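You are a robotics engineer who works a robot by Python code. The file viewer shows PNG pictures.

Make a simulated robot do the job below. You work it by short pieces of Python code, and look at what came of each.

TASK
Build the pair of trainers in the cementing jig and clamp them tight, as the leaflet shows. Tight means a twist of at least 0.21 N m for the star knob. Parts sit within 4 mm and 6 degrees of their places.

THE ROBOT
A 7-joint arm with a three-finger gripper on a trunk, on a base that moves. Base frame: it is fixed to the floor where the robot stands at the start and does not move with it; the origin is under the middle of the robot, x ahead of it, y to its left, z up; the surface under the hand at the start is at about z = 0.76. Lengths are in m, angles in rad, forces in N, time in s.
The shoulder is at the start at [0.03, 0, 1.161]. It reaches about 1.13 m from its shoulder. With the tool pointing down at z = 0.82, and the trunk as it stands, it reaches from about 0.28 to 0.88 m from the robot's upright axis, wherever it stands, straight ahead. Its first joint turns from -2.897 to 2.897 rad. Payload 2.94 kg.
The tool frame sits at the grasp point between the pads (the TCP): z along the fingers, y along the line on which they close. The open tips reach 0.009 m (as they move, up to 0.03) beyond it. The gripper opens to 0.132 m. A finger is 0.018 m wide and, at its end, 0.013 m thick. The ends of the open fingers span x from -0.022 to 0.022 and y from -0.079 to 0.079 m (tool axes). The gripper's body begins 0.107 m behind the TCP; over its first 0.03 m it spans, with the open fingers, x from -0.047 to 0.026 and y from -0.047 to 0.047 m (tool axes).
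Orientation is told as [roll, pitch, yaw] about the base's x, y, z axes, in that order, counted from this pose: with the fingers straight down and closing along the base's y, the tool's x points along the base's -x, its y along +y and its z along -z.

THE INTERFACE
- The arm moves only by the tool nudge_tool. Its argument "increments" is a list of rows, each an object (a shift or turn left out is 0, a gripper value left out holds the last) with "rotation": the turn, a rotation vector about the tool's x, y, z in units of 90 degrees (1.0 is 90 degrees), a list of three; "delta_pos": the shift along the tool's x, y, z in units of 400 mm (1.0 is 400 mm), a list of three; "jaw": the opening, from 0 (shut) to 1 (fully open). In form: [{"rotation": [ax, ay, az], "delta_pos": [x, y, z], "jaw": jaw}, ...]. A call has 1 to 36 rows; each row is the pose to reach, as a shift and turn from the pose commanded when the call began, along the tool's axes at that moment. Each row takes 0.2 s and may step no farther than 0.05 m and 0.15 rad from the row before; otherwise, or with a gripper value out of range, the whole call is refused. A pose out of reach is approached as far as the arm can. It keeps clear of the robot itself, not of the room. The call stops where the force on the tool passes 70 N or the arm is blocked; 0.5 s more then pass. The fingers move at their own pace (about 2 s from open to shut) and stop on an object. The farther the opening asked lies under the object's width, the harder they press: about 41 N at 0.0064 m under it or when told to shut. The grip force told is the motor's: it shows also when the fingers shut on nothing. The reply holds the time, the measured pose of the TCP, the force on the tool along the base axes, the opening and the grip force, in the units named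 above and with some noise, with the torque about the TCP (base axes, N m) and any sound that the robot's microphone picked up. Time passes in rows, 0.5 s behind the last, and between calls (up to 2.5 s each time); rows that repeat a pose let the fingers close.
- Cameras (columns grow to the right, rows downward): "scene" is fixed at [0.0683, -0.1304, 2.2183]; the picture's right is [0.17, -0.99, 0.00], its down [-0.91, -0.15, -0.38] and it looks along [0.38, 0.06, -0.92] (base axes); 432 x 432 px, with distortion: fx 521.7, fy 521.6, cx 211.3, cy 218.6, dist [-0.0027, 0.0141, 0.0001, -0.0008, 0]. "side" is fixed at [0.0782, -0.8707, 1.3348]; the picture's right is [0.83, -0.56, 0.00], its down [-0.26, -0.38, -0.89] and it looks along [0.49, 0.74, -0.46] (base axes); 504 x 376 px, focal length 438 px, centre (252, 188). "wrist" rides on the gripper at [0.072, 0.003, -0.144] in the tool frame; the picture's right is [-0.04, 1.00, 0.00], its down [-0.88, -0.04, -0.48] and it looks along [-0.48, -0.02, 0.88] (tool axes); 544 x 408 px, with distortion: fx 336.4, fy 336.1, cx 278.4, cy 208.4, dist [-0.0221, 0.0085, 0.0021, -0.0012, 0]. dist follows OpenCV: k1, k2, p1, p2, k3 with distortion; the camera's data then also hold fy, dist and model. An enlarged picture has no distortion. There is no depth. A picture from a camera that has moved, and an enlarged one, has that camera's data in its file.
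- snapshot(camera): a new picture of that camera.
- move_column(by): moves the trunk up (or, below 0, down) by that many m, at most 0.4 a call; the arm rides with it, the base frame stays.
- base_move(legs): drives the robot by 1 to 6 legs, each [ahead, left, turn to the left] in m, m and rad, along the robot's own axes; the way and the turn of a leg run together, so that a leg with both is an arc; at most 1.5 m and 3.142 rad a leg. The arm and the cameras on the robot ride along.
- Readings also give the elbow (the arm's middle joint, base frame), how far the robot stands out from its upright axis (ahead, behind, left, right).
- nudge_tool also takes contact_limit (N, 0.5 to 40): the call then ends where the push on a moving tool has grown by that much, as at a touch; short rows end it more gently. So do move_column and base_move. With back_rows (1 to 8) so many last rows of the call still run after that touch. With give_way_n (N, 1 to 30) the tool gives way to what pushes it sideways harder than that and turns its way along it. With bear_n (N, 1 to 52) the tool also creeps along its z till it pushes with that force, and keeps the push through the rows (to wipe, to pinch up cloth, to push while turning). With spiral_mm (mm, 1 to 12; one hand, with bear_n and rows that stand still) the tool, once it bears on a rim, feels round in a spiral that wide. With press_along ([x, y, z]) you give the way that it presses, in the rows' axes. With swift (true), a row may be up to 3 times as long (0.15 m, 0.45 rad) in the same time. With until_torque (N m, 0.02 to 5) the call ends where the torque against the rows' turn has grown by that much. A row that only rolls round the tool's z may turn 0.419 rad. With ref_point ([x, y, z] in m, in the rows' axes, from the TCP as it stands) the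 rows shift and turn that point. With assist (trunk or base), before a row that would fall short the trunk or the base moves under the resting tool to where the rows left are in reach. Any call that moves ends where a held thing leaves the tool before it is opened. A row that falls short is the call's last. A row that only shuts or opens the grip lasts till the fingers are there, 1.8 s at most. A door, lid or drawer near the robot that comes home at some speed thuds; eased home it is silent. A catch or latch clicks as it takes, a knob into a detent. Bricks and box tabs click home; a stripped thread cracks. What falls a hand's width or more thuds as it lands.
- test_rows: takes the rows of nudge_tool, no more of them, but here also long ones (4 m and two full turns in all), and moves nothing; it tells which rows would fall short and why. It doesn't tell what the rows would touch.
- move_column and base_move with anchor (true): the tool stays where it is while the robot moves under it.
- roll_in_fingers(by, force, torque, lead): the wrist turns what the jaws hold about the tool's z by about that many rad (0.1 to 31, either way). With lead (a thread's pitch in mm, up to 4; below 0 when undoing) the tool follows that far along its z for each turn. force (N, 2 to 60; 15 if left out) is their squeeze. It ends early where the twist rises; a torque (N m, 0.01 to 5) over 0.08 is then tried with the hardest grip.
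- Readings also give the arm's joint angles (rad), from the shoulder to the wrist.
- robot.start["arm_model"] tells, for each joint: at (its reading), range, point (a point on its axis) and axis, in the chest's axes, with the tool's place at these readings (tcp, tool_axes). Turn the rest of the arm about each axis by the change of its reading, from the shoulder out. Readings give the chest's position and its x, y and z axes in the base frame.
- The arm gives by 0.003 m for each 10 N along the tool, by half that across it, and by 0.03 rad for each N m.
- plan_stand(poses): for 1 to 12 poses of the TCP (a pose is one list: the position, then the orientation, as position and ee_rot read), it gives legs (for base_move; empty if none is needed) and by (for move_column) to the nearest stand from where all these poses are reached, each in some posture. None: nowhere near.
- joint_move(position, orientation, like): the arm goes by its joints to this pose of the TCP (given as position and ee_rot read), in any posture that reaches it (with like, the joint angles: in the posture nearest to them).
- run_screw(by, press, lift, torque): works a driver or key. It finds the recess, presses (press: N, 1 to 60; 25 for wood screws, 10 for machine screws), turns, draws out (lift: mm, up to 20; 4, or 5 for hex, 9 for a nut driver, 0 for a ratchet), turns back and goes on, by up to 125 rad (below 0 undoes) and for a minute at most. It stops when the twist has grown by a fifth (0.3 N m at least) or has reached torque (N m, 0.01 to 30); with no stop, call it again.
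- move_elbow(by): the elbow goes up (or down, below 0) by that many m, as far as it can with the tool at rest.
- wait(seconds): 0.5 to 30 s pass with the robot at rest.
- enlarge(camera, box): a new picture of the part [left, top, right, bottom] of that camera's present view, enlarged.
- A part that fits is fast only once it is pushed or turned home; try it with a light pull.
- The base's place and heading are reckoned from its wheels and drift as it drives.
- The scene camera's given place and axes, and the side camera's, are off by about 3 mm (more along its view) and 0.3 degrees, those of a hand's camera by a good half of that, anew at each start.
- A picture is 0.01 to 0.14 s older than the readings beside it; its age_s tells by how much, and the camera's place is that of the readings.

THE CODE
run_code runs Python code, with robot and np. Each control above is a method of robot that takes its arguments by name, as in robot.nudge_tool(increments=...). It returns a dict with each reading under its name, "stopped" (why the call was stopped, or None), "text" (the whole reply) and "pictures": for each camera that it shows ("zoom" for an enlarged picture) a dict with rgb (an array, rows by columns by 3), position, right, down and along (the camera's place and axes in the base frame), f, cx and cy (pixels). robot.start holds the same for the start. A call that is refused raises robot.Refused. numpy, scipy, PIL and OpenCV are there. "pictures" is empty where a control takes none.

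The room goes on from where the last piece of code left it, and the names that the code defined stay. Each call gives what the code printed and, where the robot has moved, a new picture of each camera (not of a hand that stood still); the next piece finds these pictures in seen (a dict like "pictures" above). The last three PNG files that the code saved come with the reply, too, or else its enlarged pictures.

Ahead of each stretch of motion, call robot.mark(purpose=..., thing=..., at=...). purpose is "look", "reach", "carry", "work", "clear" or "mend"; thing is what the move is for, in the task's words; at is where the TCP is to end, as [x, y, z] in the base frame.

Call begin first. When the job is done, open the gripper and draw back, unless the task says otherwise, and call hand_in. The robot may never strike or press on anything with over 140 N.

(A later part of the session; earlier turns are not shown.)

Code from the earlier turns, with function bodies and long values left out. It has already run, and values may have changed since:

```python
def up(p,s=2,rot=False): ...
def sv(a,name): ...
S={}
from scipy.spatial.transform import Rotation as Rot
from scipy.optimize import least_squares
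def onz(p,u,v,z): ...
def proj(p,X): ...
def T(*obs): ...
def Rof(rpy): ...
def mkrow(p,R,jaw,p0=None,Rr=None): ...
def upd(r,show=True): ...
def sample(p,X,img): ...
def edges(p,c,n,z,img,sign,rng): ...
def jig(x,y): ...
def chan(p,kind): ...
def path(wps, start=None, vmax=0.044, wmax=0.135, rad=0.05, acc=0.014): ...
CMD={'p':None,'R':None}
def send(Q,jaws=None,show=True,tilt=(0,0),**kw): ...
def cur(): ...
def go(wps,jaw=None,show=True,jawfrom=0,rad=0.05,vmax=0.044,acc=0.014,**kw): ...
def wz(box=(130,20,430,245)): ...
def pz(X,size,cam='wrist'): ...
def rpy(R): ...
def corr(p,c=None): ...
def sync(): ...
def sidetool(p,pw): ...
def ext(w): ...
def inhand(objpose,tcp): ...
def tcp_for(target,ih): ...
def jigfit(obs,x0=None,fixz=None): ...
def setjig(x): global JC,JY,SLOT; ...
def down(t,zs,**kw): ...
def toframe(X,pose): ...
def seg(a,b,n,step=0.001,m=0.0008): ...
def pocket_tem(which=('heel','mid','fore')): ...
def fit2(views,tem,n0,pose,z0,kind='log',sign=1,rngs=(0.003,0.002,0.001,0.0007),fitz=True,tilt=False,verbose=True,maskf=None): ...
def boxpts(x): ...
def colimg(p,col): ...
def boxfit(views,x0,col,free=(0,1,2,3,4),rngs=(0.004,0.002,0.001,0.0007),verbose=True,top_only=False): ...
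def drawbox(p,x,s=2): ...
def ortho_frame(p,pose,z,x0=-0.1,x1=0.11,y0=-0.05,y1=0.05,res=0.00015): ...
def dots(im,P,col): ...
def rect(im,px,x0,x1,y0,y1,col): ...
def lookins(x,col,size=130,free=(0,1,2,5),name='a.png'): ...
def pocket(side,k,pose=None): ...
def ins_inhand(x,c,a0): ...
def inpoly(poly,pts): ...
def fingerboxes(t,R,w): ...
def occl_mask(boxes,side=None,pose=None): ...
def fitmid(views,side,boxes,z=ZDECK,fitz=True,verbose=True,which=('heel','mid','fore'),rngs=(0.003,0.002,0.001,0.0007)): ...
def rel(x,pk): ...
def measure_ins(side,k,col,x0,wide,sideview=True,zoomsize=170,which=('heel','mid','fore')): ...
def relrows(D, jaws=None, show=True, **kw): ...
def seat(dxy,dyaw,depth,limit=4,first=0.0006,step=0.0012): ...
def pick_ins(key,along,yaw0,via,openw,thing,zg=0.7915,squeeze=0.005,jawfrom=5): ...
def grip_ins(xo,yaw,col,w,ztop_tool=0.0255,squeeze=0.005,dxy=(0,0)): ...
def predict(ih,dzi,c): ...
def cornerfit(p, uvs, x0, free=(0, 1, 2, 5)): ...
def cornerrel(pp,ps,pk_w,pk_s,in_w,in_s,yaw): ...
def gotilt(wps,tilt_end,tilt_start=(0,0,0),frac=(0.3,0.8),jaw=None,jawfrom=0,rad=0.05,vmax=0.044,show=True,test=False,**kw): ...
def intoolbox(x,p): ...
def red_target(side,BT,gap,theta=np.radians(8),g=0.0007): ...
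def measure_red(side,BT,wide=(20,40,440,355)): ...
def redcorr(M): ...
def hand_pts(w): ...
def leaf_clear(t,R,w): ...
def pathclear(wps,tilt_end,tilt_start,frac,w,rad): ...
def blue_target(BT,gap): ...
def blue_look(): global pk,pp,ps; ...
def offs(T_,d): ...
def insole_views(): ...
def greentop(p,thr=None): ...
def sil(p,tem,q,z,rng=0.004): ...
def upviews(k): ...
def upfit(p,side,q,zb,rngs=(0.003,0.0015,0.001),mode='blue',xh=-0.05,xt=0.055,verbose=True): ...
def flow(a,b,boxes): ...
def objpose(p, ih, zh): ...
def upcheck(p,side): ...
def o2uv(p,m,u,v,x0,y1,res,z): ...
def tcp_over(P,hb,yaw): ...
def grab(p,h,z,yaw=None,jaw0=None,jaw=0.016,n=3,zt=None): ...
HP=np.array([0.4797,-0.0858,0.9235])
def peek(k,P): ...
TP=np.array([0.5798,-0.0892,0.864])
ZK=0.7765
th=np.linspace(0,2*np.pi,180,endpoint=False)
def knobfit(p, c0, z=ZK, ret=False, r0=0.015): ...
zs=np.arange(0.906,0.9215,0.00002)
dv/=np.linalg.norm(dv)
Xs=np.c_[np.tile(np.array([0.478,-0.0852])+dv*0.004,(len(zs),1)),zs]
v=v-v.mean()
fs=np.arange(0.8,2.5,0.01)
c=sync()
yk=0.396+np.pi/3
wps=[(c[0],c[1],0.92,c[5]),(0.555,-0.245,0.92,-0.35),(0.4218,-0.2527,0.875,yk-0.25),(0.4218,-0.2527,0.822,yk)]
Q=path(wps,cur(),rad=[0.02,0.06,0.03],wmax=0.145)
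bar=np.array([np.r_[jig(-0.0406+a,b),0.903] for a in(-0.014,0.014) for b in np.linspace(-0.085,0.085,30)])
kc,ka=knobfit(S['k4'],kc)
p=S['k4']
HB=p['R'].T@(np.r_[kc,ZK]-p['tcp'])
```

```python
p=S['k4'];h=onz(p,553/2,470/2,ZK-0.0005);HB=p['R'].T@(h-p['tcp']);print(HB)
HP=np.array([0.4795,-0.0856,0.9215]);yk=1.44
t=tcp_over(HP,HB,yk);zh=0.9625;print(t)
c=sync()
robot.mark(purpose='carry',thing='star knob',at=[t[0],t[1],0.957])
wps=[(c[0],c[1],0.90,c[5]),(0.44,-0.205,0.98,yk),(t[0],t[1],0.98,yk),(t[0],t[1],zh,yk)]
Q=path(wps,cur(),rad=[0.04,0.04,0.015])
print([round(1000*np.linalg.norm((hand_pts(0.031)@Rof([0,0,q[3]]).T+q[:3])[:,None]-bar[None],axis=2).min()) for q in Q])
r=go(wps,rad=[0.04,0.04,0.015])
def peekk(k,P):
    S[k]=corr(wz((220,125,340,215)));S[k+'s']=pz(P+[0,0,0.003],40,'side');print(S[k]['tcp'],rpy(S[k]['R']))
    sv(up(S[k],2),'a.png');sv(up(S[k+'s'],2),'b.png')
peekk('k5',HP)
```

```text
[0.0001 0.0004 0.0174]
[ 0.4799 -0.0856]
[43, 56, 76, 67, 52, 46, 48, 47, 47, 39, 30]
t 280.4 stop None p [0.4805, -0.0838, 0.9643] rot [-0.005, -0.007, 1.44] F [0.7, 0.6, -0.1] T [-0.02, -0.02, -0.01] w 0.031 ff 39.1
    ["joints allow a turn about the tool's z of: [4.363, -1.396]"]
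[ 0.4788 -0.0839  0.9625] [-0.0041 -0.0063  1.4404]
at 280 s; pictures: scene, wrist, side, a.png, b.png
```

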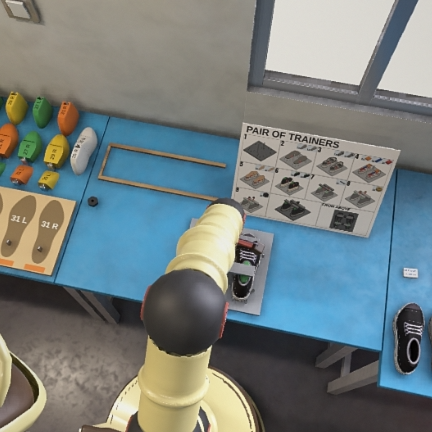

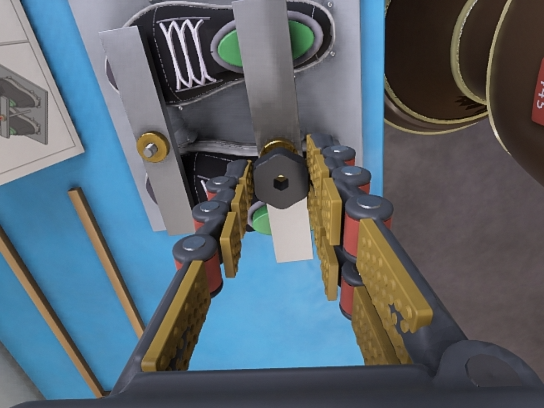

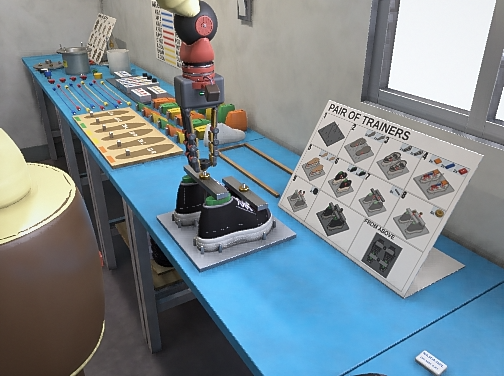

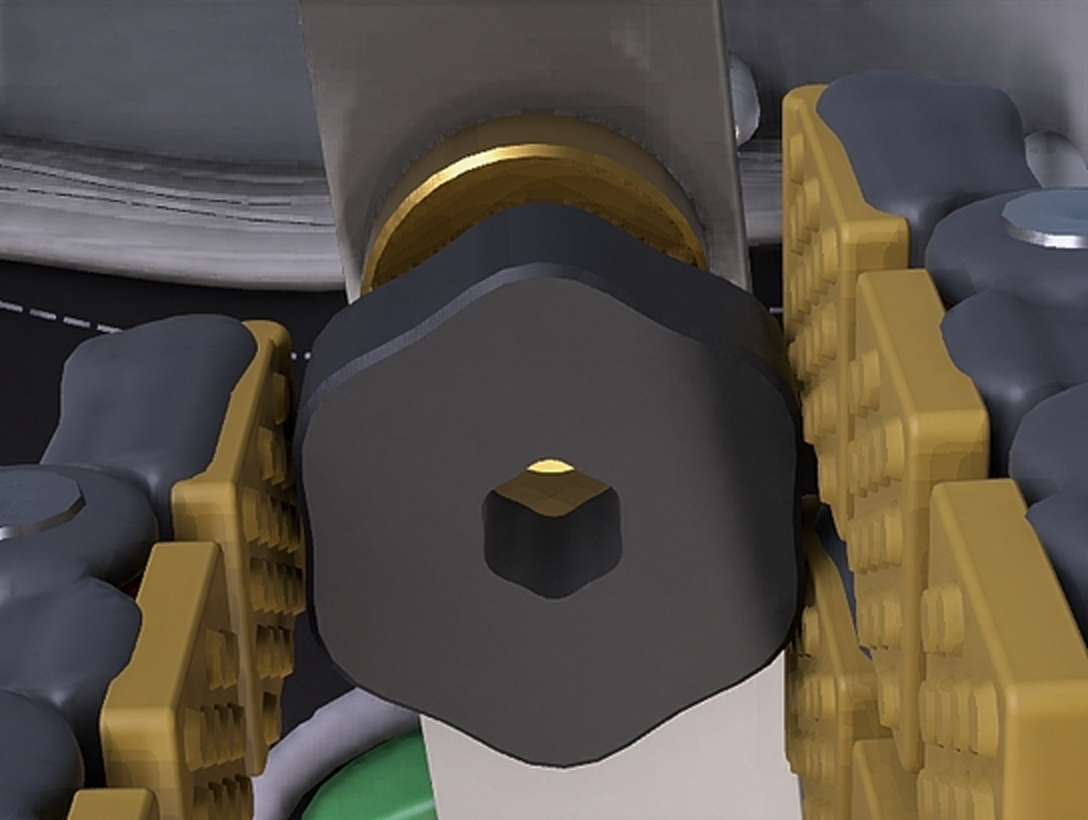

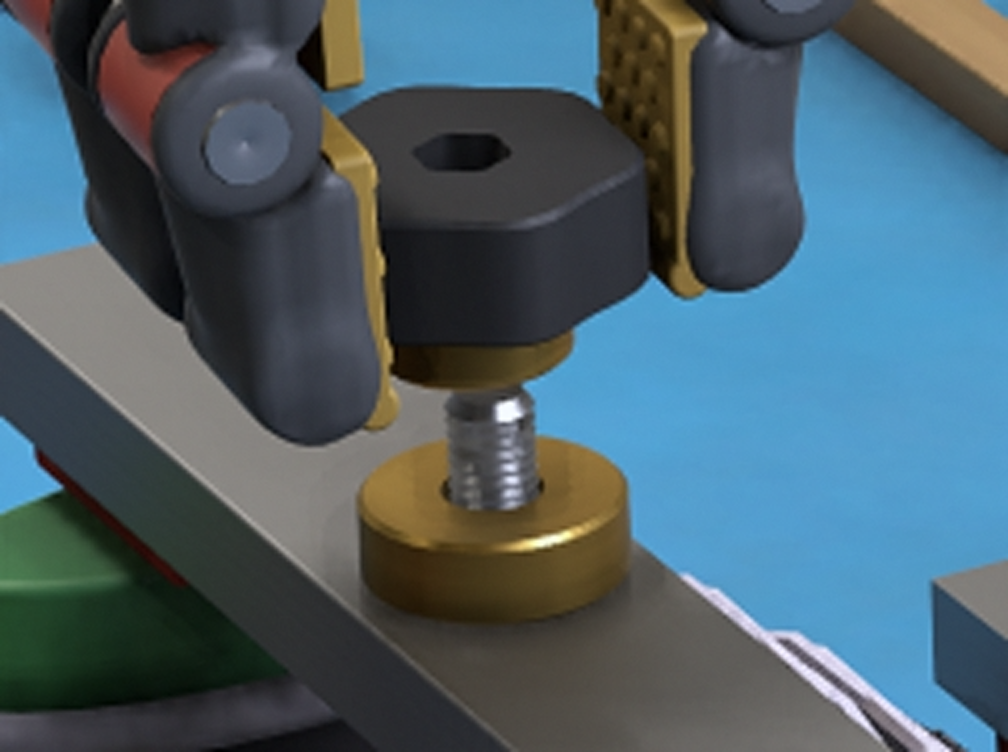

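```python
def circ(p,pts,z,r,c0):
    P=np.array([onz(p,u/2,v/2,z)[:2] for u,v in pts])
    s=least_squares(lambda c:np.linalg.norm(P-c,axis=1)-r,c0[:2],x_scale=0.001);print('circ res',np.round(s.fun*1000,2));return np.r_[s.x,z]
def koff(k,kw,ks,wpts,ws,zw,c0):
    p=S[k];q=S[k+'s'];c=circ(p,wpts,zw-0.0007,0.012,c0)+[0,0,0.0007];uv=proj(p,c)
    W,e1=T((p,*uv),(q,ws[0]/2,ws[1]/2));K,e2=T((p,kw[0]/2,kw[1]/2),(q,ks[0]/2,ks[1]/2))
    print('washer',W,e1,'knob',K,e2,'d',np.round((W-K)*1000,2));return W-K
d=koff('k5',(553,530),(462,152),[(363,285),(385,225),(450,163),(530,143),(620,168),(685,220),(708,268)],(494,491),0.912,HP)
print(T((S['w7'],562/2,636/2),(S['w7s'],489/2,417/2)),T((S['w7'],562/2,531/2),(S['w7s'],493/2,515/2)))
```

```text
circ res [-0.13 -0.02  0.15  0.1  -0.23  0.02  0.02]
washer [ 0.4787 -0.0844  0.9133] [0.5567 0.5567] knob [ 0.4778 -0.0837  0.946 ] [0.5885 0.5885] d [  0.96  -0.62 -32.68]
(array([ 0.4784, -0.085 ,  0.9234]), array([0.483, 0.483])) (array([ 0.4785, -0.0844,  0.9136]), array([0.4423, 0.4423]))
at 280 s; pictures: none, as the robot has not moved
```

```python
def relv(D,tilt,jaw=None,**kw):
    sync();p0=CMD['p'];Rr=CMD['R']
    rows=[mkrow(p0+np.array(d[:3]),Rot.from_rotvec([tilt[0],tilt[1],0]).as_matrix()@Rr,jaw,p0,Rr) for d in D]
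    r=robot.nudge_tool(increments=rows,**kw);upd(r);return r
D=[[0.0009,-0.0011,-z] for z in (0.001,0.003,0.0045,0.006,0.0075,0.009,0.0105,0.012)]
r=relv(D,(0.004,0.006),contact_limit=5)
peekk('k6',HP)
```

```text
t 282.4 stop stopped in row 8: the force on the tool changed by as much as was asked; the commanded pose now lies on the row's line, as far along as the tool got p [0.4809, -0.0843, 0.9557] rot [0.002, -0.003, 1.441] F [-0.5, 1.3, -2.2] T [0.0, -0.05, 0.03] w 0.031 ff 39.0
    ["joints allow a turn about the tool's z of: [4.538, -1.396]", "stopped in row 8: the force on the tool changed by as much as was asked; the commanded pose now lies on the row's line, as far along as the tool got"]
[ 0.4798 -0.0847  0.9545] [ 0.0033 -0.001   1.4418]
at 282 s; pictures: scene, wrist, side, a.png, b.png
```

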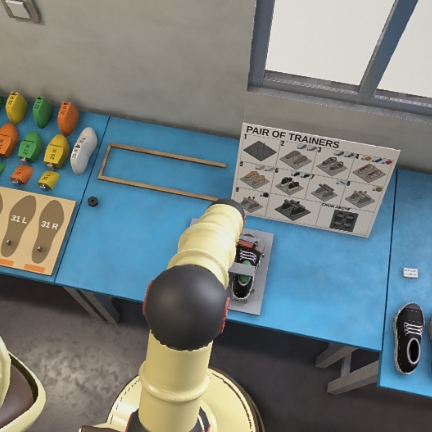

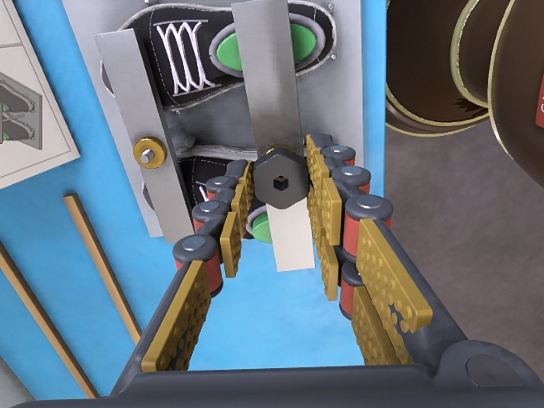

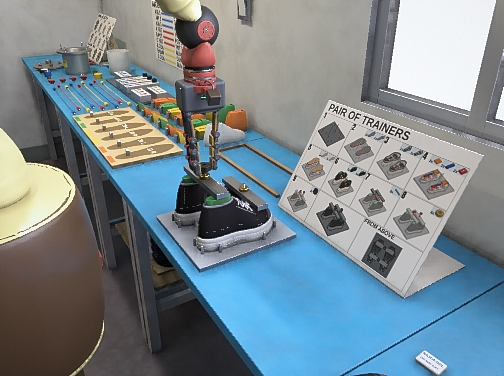

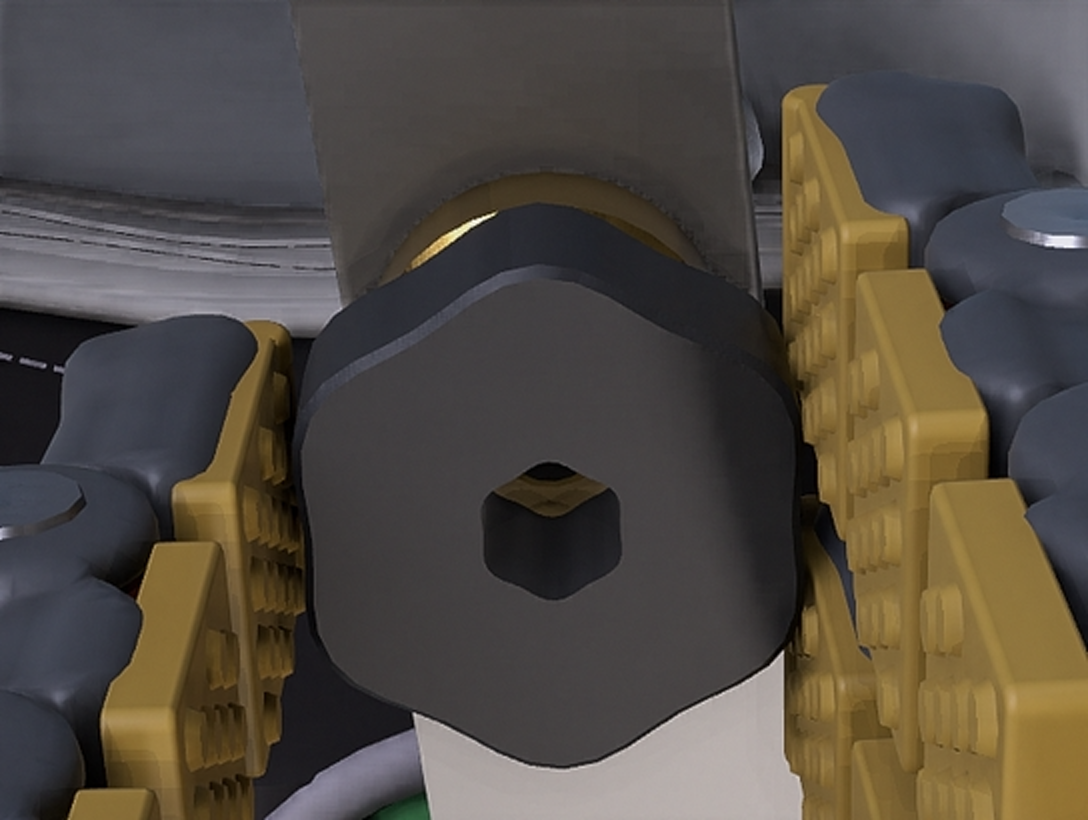

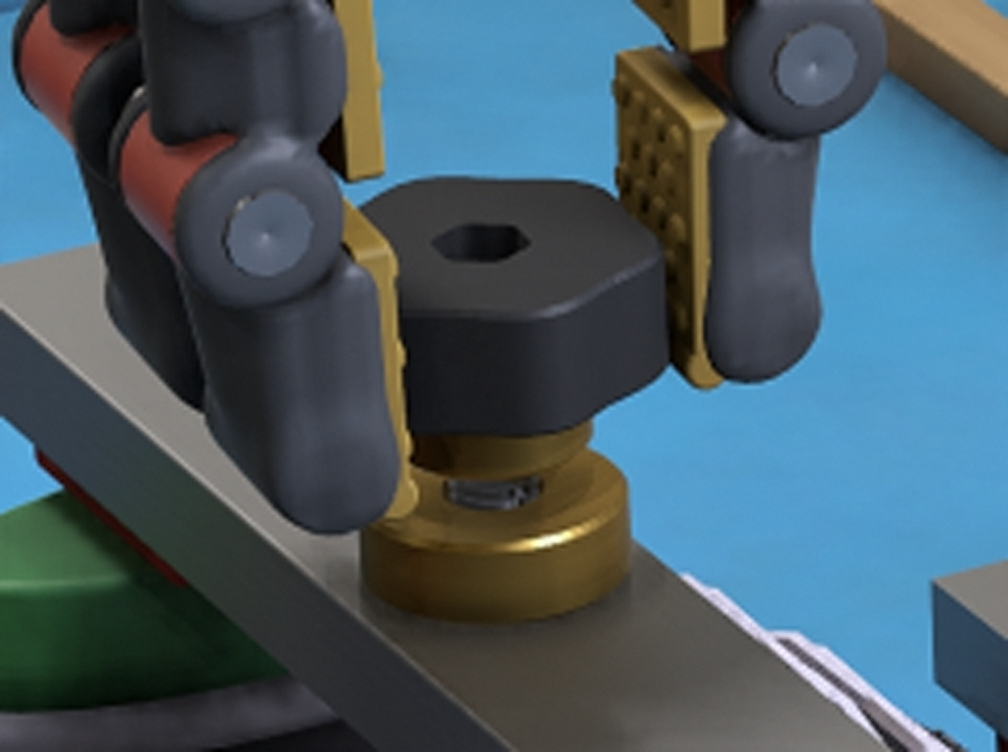

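```python
robot.mark(purpose='work',thing='star knob',at=[0.48,-0.085,0.949])
r=robot.roll_in_fingers(by=6.3,force=15,torque=0.3,lead=1.25);upd(r);print(r['text'])
peekk('k7',HP)
```

```text
t 301.4 stop None p [0.4787, -0.0853, 0.9543] rot [0.004, 0.015, -1.723] F [0.1, -0.4, -0.3] T [-0.01, 0.04, -0.02] w 0.0456 ff 0.0
    ['mean force: [0.49, -0.21, -0.73]', 'fingers rolled: 6.301', 'strokes: 3']
t: 301.4
position: [0.4787, -0.0853, 0.9543]
ee_rot: [0.004, 0.015, -1.723]
contact_force: [0.1, -0.4, -0.3]
mean force: [0.49, -0.21, -0.73]
wrist_torque: [-0.01, 0.04, -0.02]
grip_width: 0.0456
finger_force: 0.0
joint angles: [0.068, -0.045, 0.649, 1.95, 0.024, 0.583, 1.635]
elbow: [0.2112, -0.0717, 1.5465]
trunk travel left (down, up): [-0.225, 0.315]
robot x, y, heading: [0.0299, -0.0633, 0.002]
stands out: [0.504, 0.295, 0.275, 0.27]
chest position: [0.0341, -0.06, 1.1599]
chest axes: [[1.0, -0.0001, -0.0034], [0.0001, 1.0, -0.0007], [0.0034, 0.0007, 1.0]]
fingers rolled: 6.301
strokes: 3
[ 0.4791 -0.0843  0.9542] [ 0.0034  0.0146 -1.725 ]
at 301 s; pictures: scene, wrist, side, a.png, b.png
```

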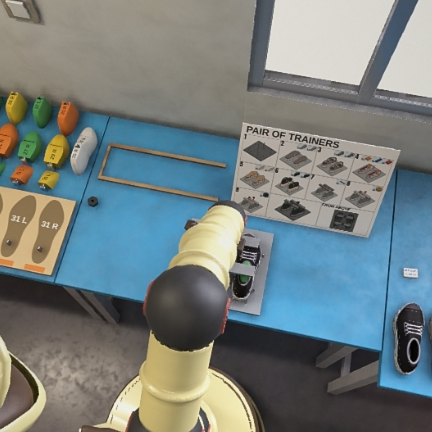

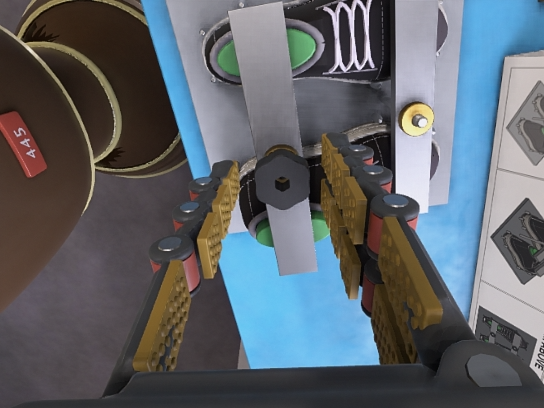

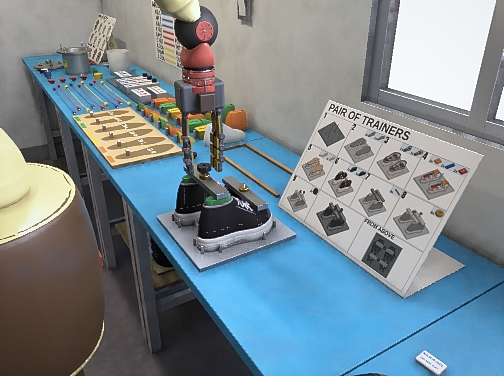

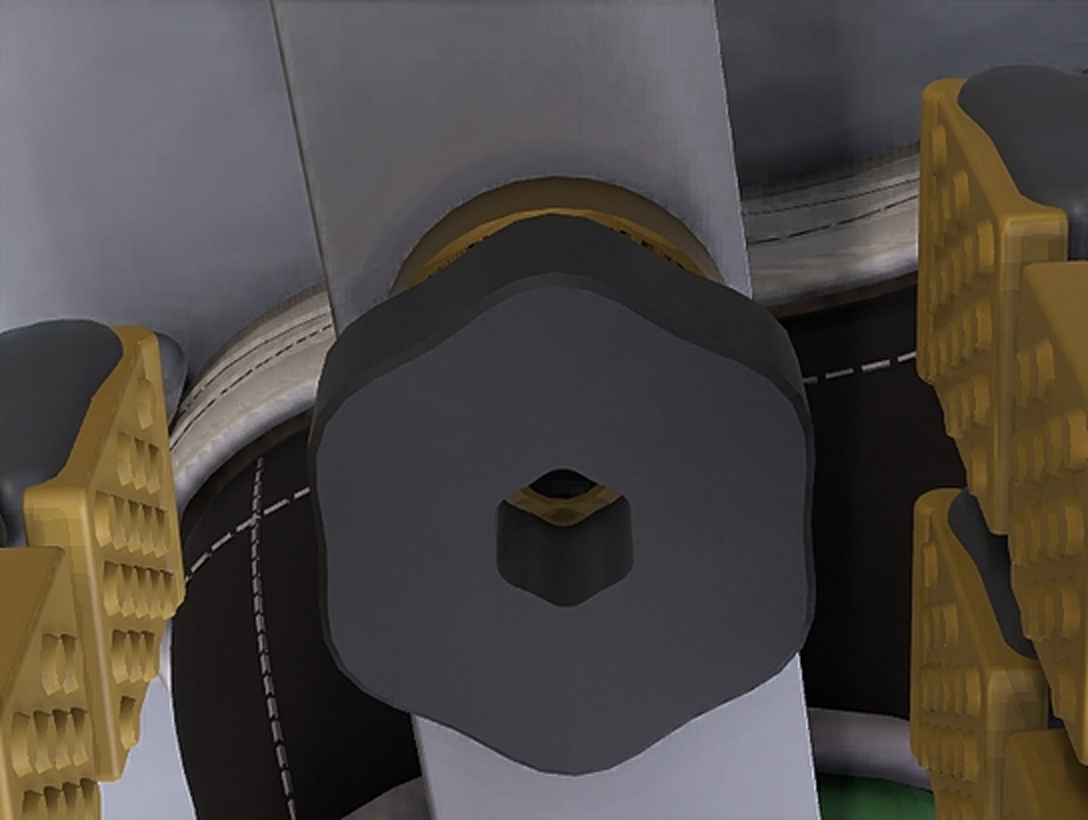

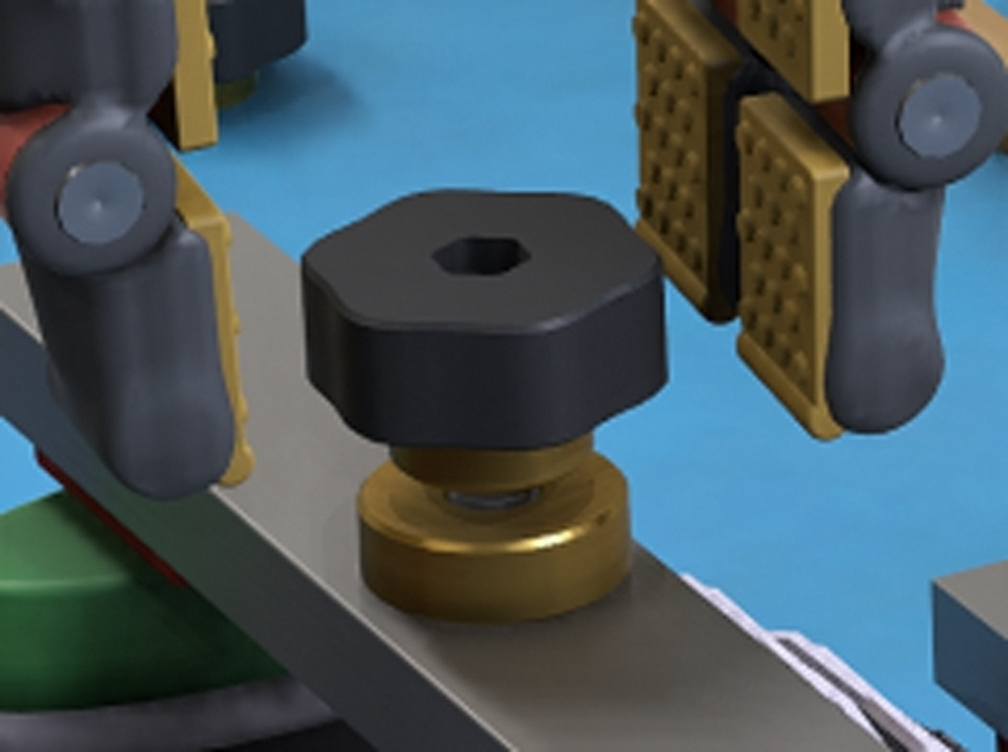

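```python
r=robot.roll_in_fingers(by=31,force=15,torque=0.3,lead=1.25);upd(r);print(r['text'])
peekk('k8',HP)
```

```text
t 362.4 stop None p [0.4793, -0.0858, 0.952] rot [-0.003, 0.01, -2.602] F [0.6, 0.6, -0.5] T [-0.01, -0.03, 0.03] w 0.0456 ff 0.1
    ['mean force: [-0.03, 0.09, -0.61]', 'fingers rolled: 16.581', 'strokes: 6']
t: 362.4
position: [0.4793, -0.0858, 0.952]
ee_rot: [-0.003, 0.01, -2.602]
contact_force: [0.6, 0.6, -0.5]
mean force: [-0.03, 0.09, -0.61]
wrist_torque: [-0.01, -0.03, 0.03]
grip_width: 0.0456
finger_force: 0.1
joint angles: [0.066, -0.033, 0.637, 1.96, 0.019, 0.569, 2.519]
elbow: [0.2113, -0.071, 1.5477]
trunk travel left (down, up): [-0.225, 0.315]
robot x, y, heading: [0.03, -0.0633, 0.002]
stands out: [0.537, 0.295, 0.275, 0.27]
chest position: [0.0342, -0.06, 1.1599]
chest axes: [[1.0, -0.0001, -0.0034], [0.0001, 1.0, -0.0007], [0.0034, 0.0007, 1.0]]
fingers rolled: 16.581
strokes: 6
[ 0.4782 -0.0845  0.9523] [-0.0036  0.0095 -2.5997]
at 362 s; pictures: scene, wrist, side, a.png, b.png
```

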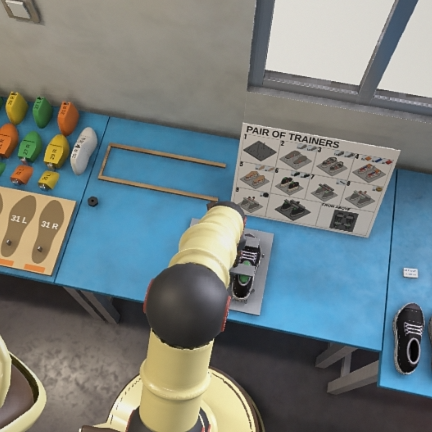

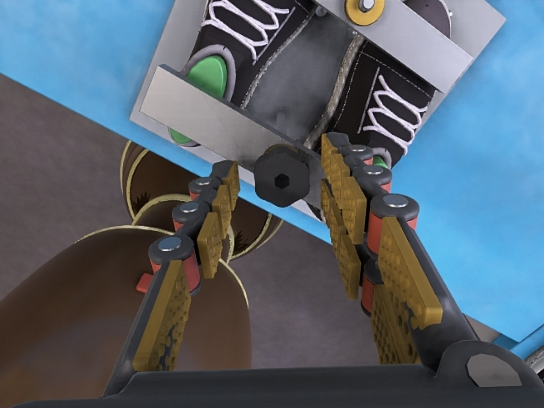

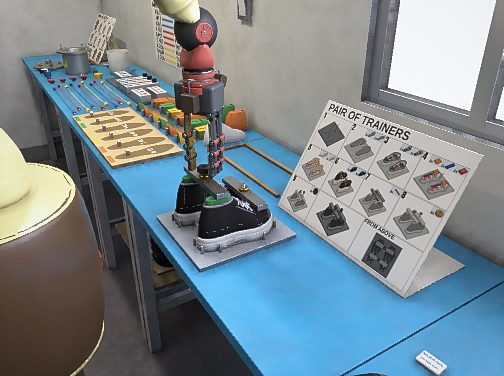

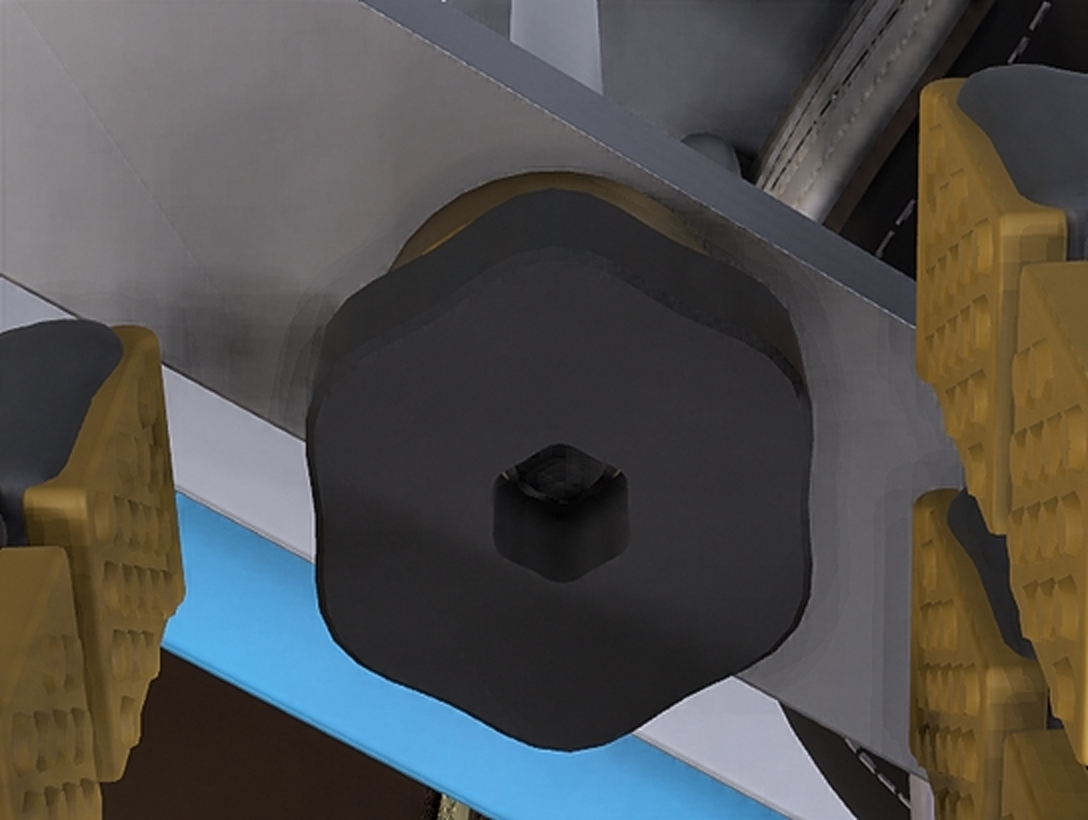

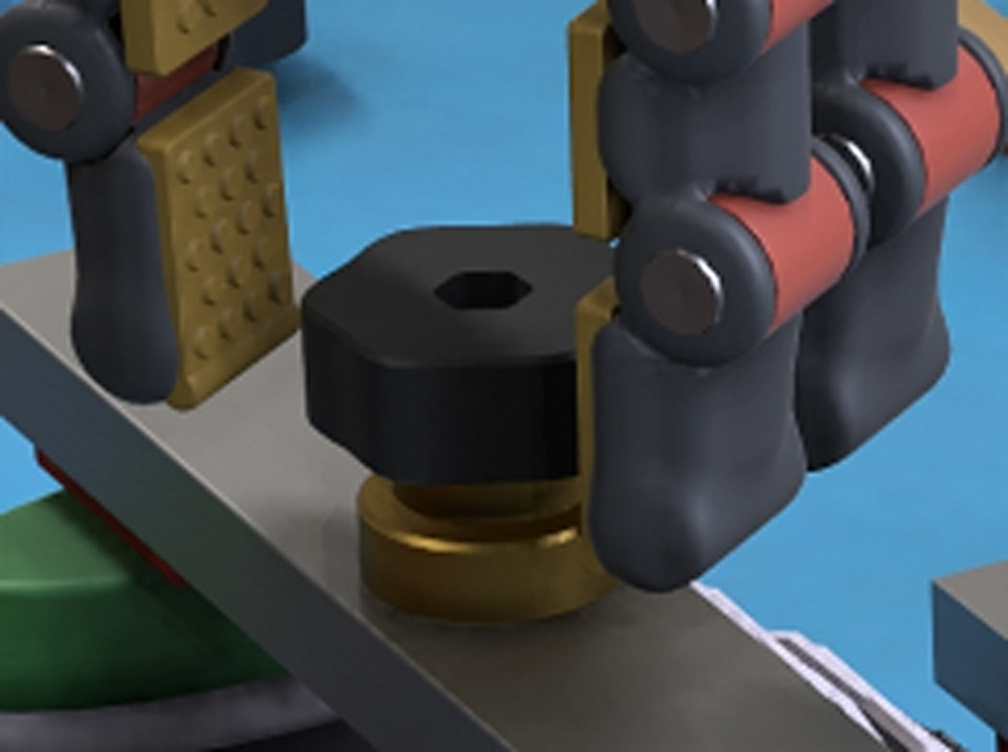

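```python
r=robot.roll_in_fingers(by=14,force=15,torque=0.3,lead=1.25);upd(r);print(r['text'])
peekk('k9',HP)
```

```text
t 395.0 stop the twist at the wrist rose to the torque asked for p [0.4808, -0.0864, 0.9504] rot [0.011, -0.006, 0.128] F [-0.4, 0.5, -1.0] T [-0.02, 0.0, -0.03] w 0.0456 ff 0.0
    ['mean force: [-0.18, 0.36, 0.21]', 'fingers rolled: 3.194', 'strokes: 4', 'stopped: the twist at the wrist rose to the torque asked for']
t: 395.0
position: [0.4808, -0.0864, 0.9504]
ee_rot: [0.011, -0.006, 0.128]
contact_force: [-0.4, 0.5, -1.0]
mean force: [-0.18, 0.36, 0.21]
wrist_torque: [-0.02, 0.0, -0.03]
grip_width: 0.0456
finger_force: 0.0
joint angles: [0.072, -0.038, 0.656, 1.943, 0.024, 0.574, -0.218]
elbow: [0.2129, -0.073, 1.5446]
trunk travel left (down, up): [-0.225, 0.315]
robot x, y, heading: [0.03, -0.0634, 0.002]
stands out: [0.505, 0.295, 0.275, 0.27]
chest position: [0.0342, -0.06, 1.1599]
chest axes: [[1.0, -0.0001, -0.0034], [0.0001, 1.0, -0.0007], [0.0034, 0.0007, 1.0]]
fingers rolled: 3.194
strokes: 4
stopped: the twist at the wrist rose to the torque asked for
[ 0.4793 -0.0857  0.95  ] [ 0.0122 -0.0044  0.1285]
at 395 s; pictures: scene, wrist, side, a.png, b.png
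```

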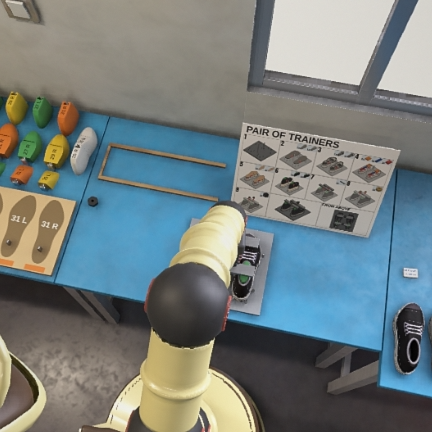

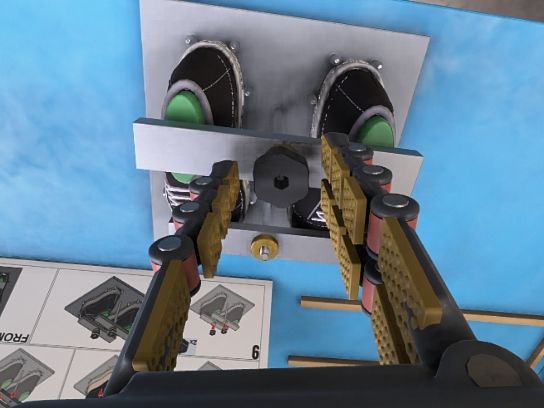

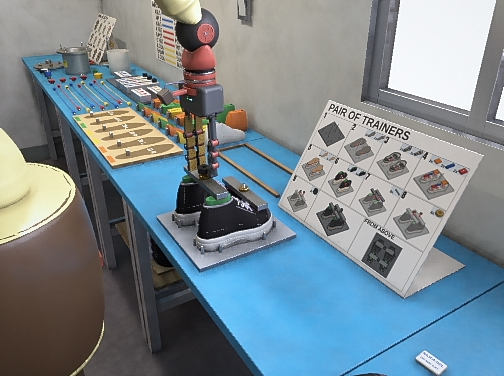

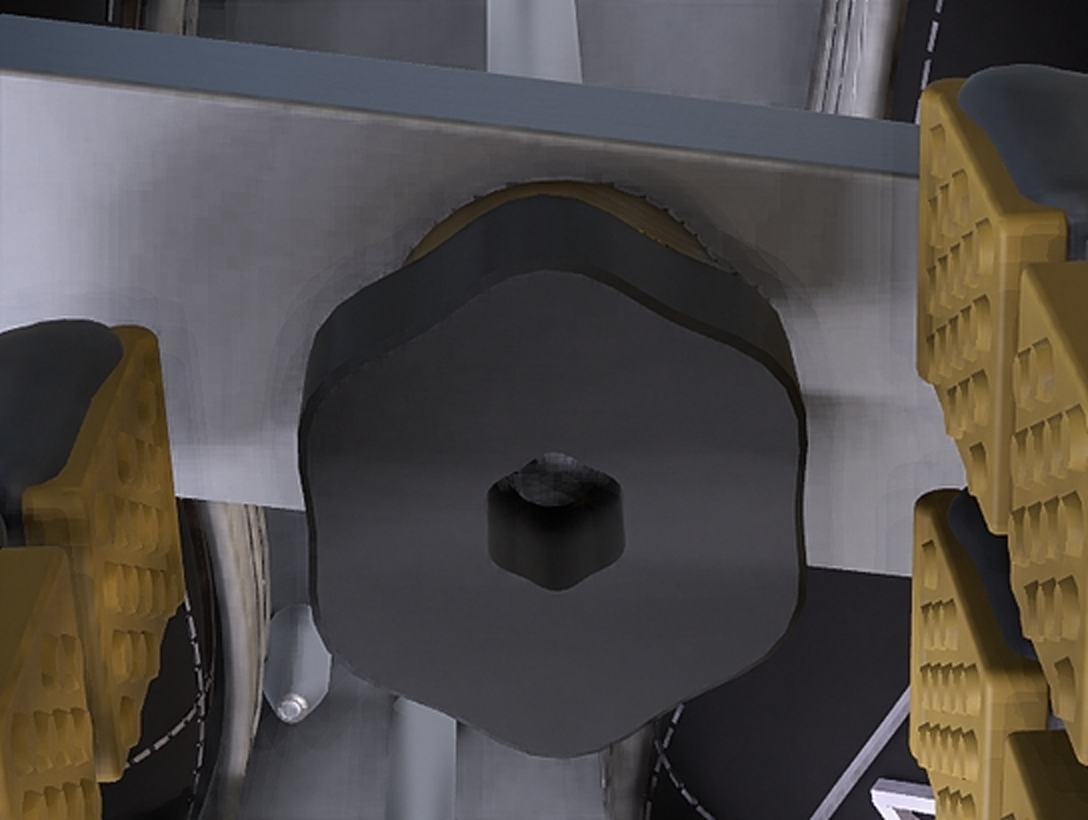

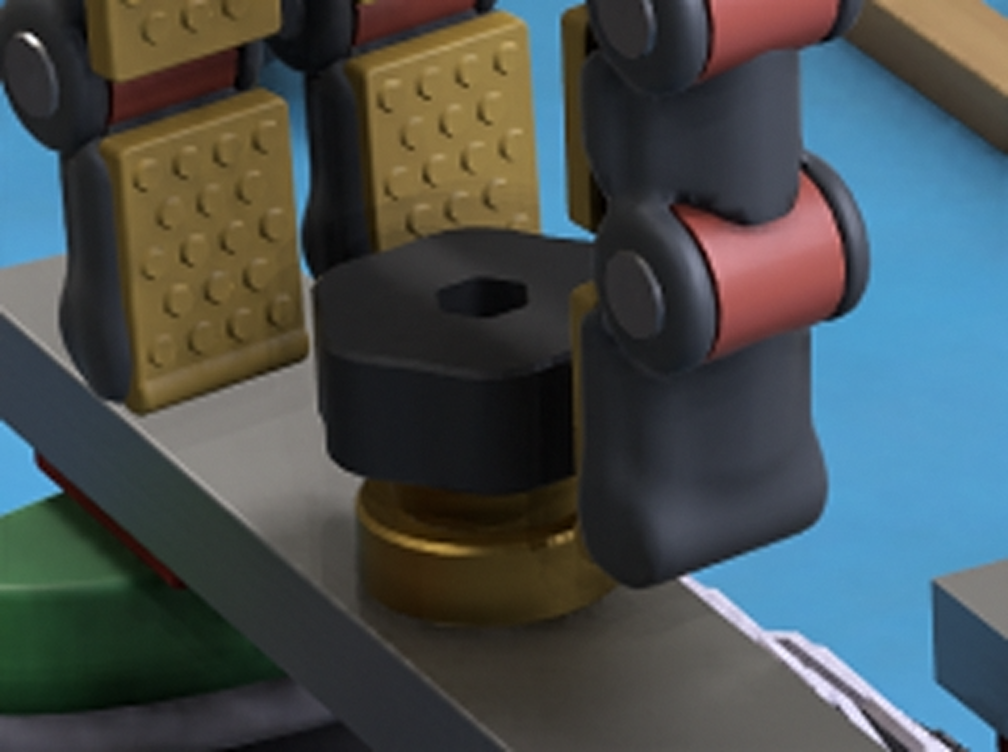

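```python
CMD['yaw']=0.128;c=sync();print(c)
robot.mark(purpose='reach',thing='star knob',at=[0.6542,0.3386,0.794])
yk=0.371+np.pi/3
wps=[(c[0],c[1],0.985,c[5]),(0.55,0.08,0.975,0.65),(0.6542,0.3386,0.875,yk),(0.6542,0.3386,0.822,yk)]
r=go(wps,rad=[0.02,0.05,0.03],jaw=0.041,jawfrom=5)
S['k10']=pz([0.6542,0.3386,ZK],100);print(S['k10']['tcp'],rpy(S['k10']['R']))
kc,ka=knobfit(S['k10'],[0.6542,0.3386])
S['jc']=pz([0.52,-0.086,0.85],110,'scene')
sv(up(S['k10'],2),'a.png');sv(up(S['jc'],3),'b.png')
```

```text
[ 0.4793 -0.0857  0.95    0.0122 -0.0044  0.1285]
t 398.8 stop None p [0.6558, 0.3385, 0.8229] rot [-0.003, 0.001, 1.417] F [0.3, -0.3, 0.1] T [0.02, 0.04, 0.0] w 0.0405 ff 0.2
    ["joints allow a turn about the tool's z of: [3.84, -2.094]"]
[0.6561 0.3391 0.8238] [-0.0029  0.002   1.417 ]
knob [0.6546 0.3387] r 0.0152 amp 0.0008 ang 0.374 rms 0.02
at 399 s; pictures: scene, wrist, side, a.png, b.png
```

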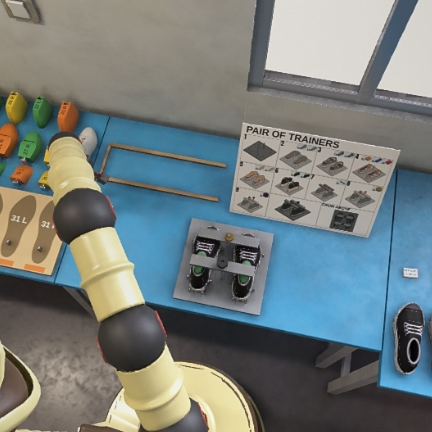

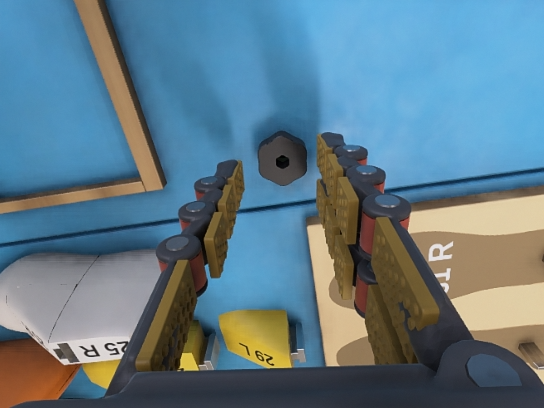

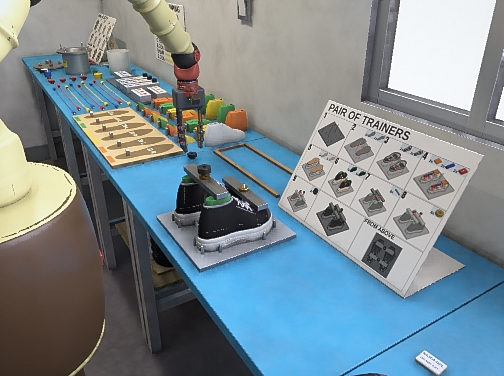

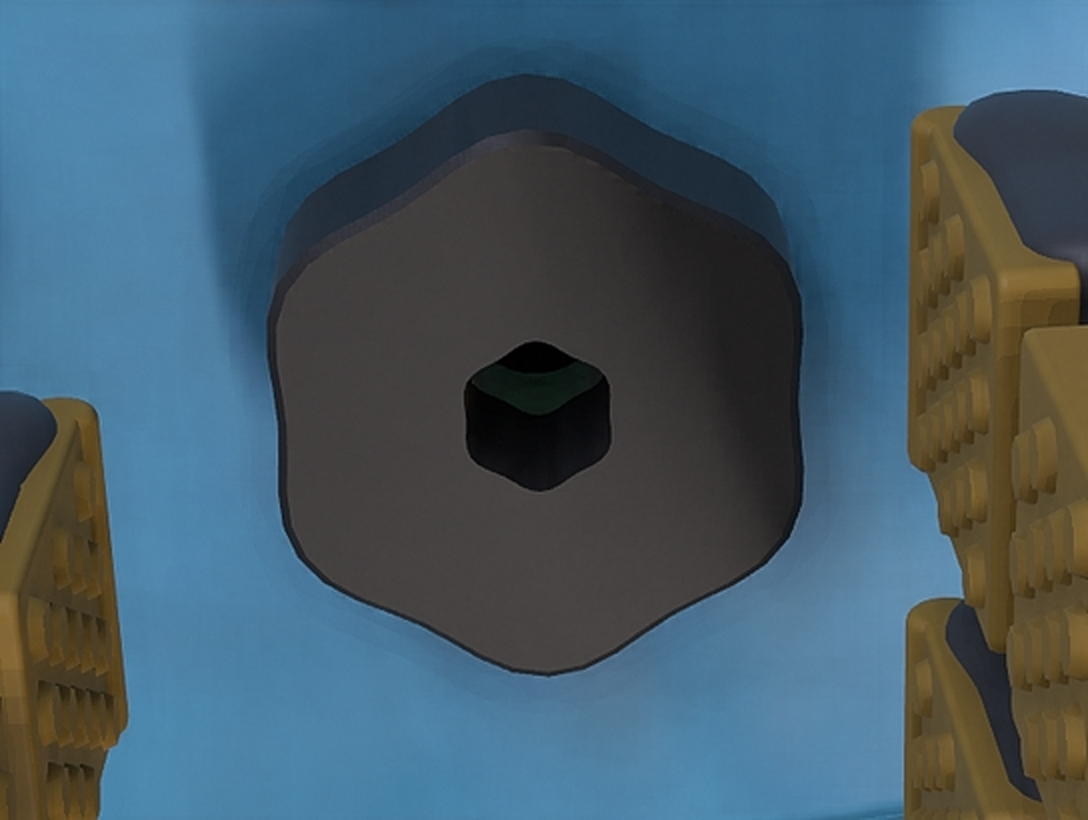

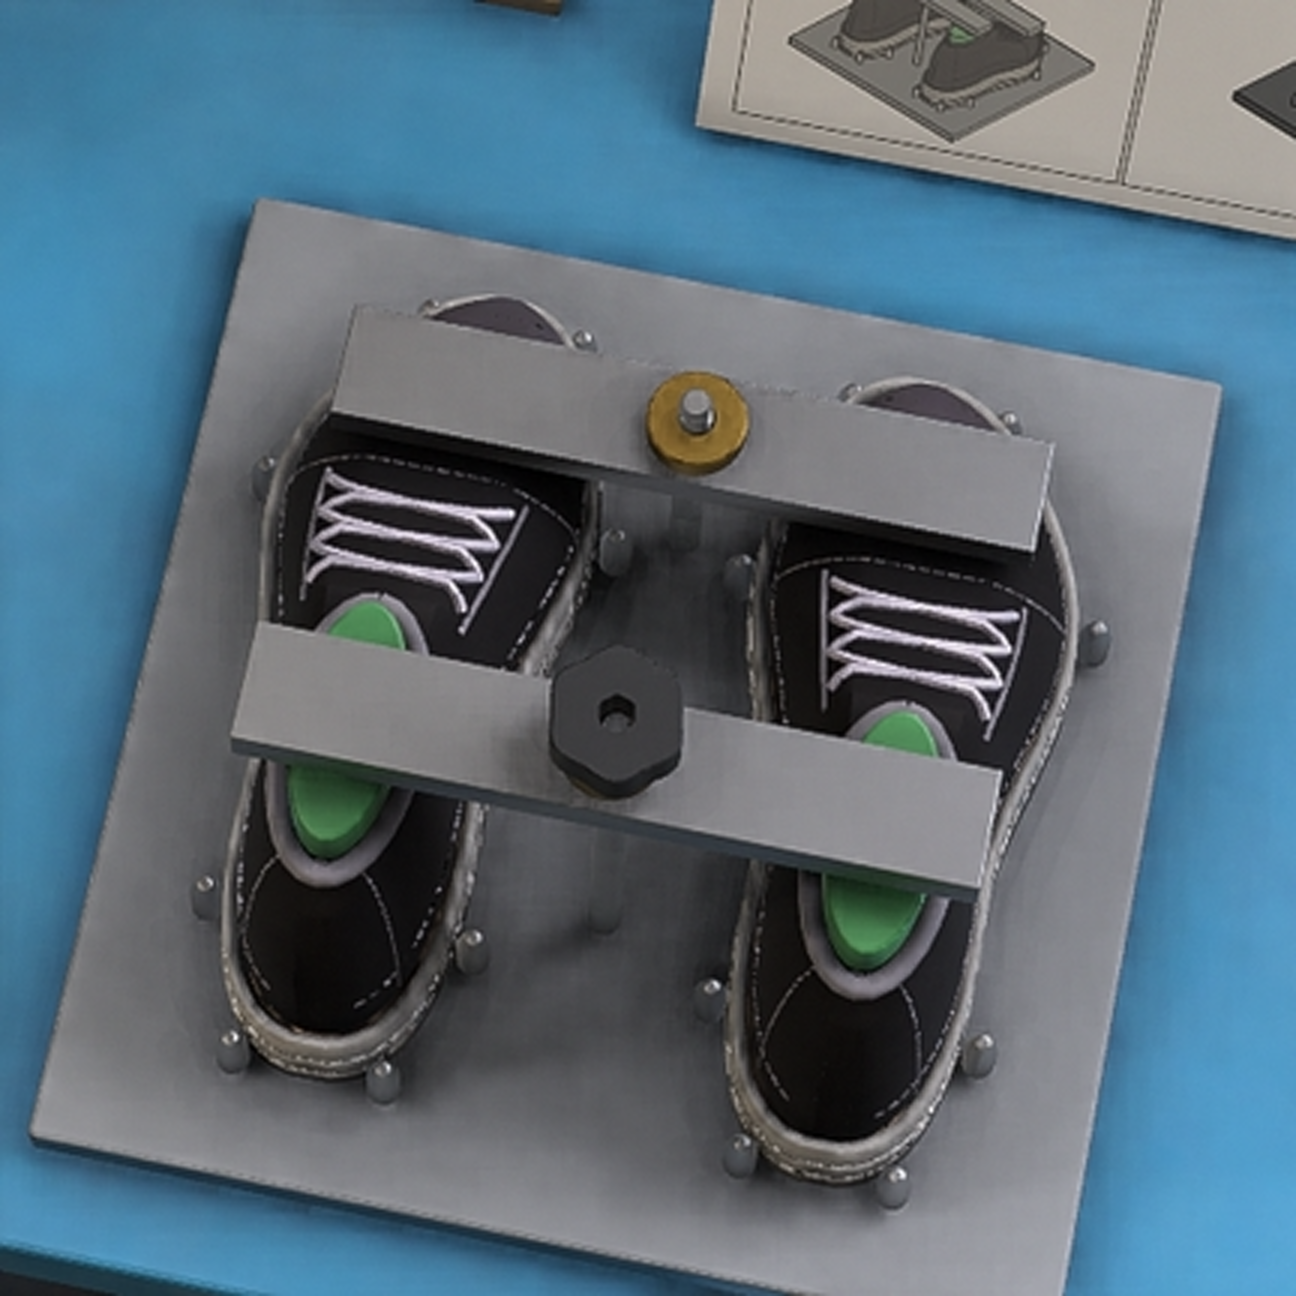

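```python
r=grab(S['k10'],kc,0.7938,yaw=ka+np.pi/3,jaw0=None,jaw=0.0225,n=3)
S['k11']=corr(wz((230,140,330,215)));print(S['k11']['tcp'],rpy(S['k11']['R']))
sv(up(S['k11'],2),'c.png')
assert 0.029<r['grip_width']<0.033
kc,ka=knobfit(S['k11'],kc);p=S['k11'];HB=p['R'].T@(np.r_[kc,ZK]-p['tcp']);print(HB)
```

```text
d [-0.0015 -0.0004  0.004 ] -0.029532754794316607
t 401.3 stop None p [0.6548, 0.3377, 0.7926] rot [0.001, 0.003, 1.424] F [-0.3, 0.3, 0.0] T [0.0, -0.01, 0.04] w 0.0307 ff 39.7
    ['mean force: [0.17, -0.32, 0.1]', "joints allow a turn about the tool's z of: [3.84, -2.094]"]
[0.6544 0.3392 0.7921] [-0.001   0.0027  1.4255]
knob [0.6538 0.3384] r 0.0156 amp 0.0007 ang 0.379 rms 0.21
[0.0008 0.0006 0.0156]
at 401 s; pictures: scene, wrist, side, c.png
```

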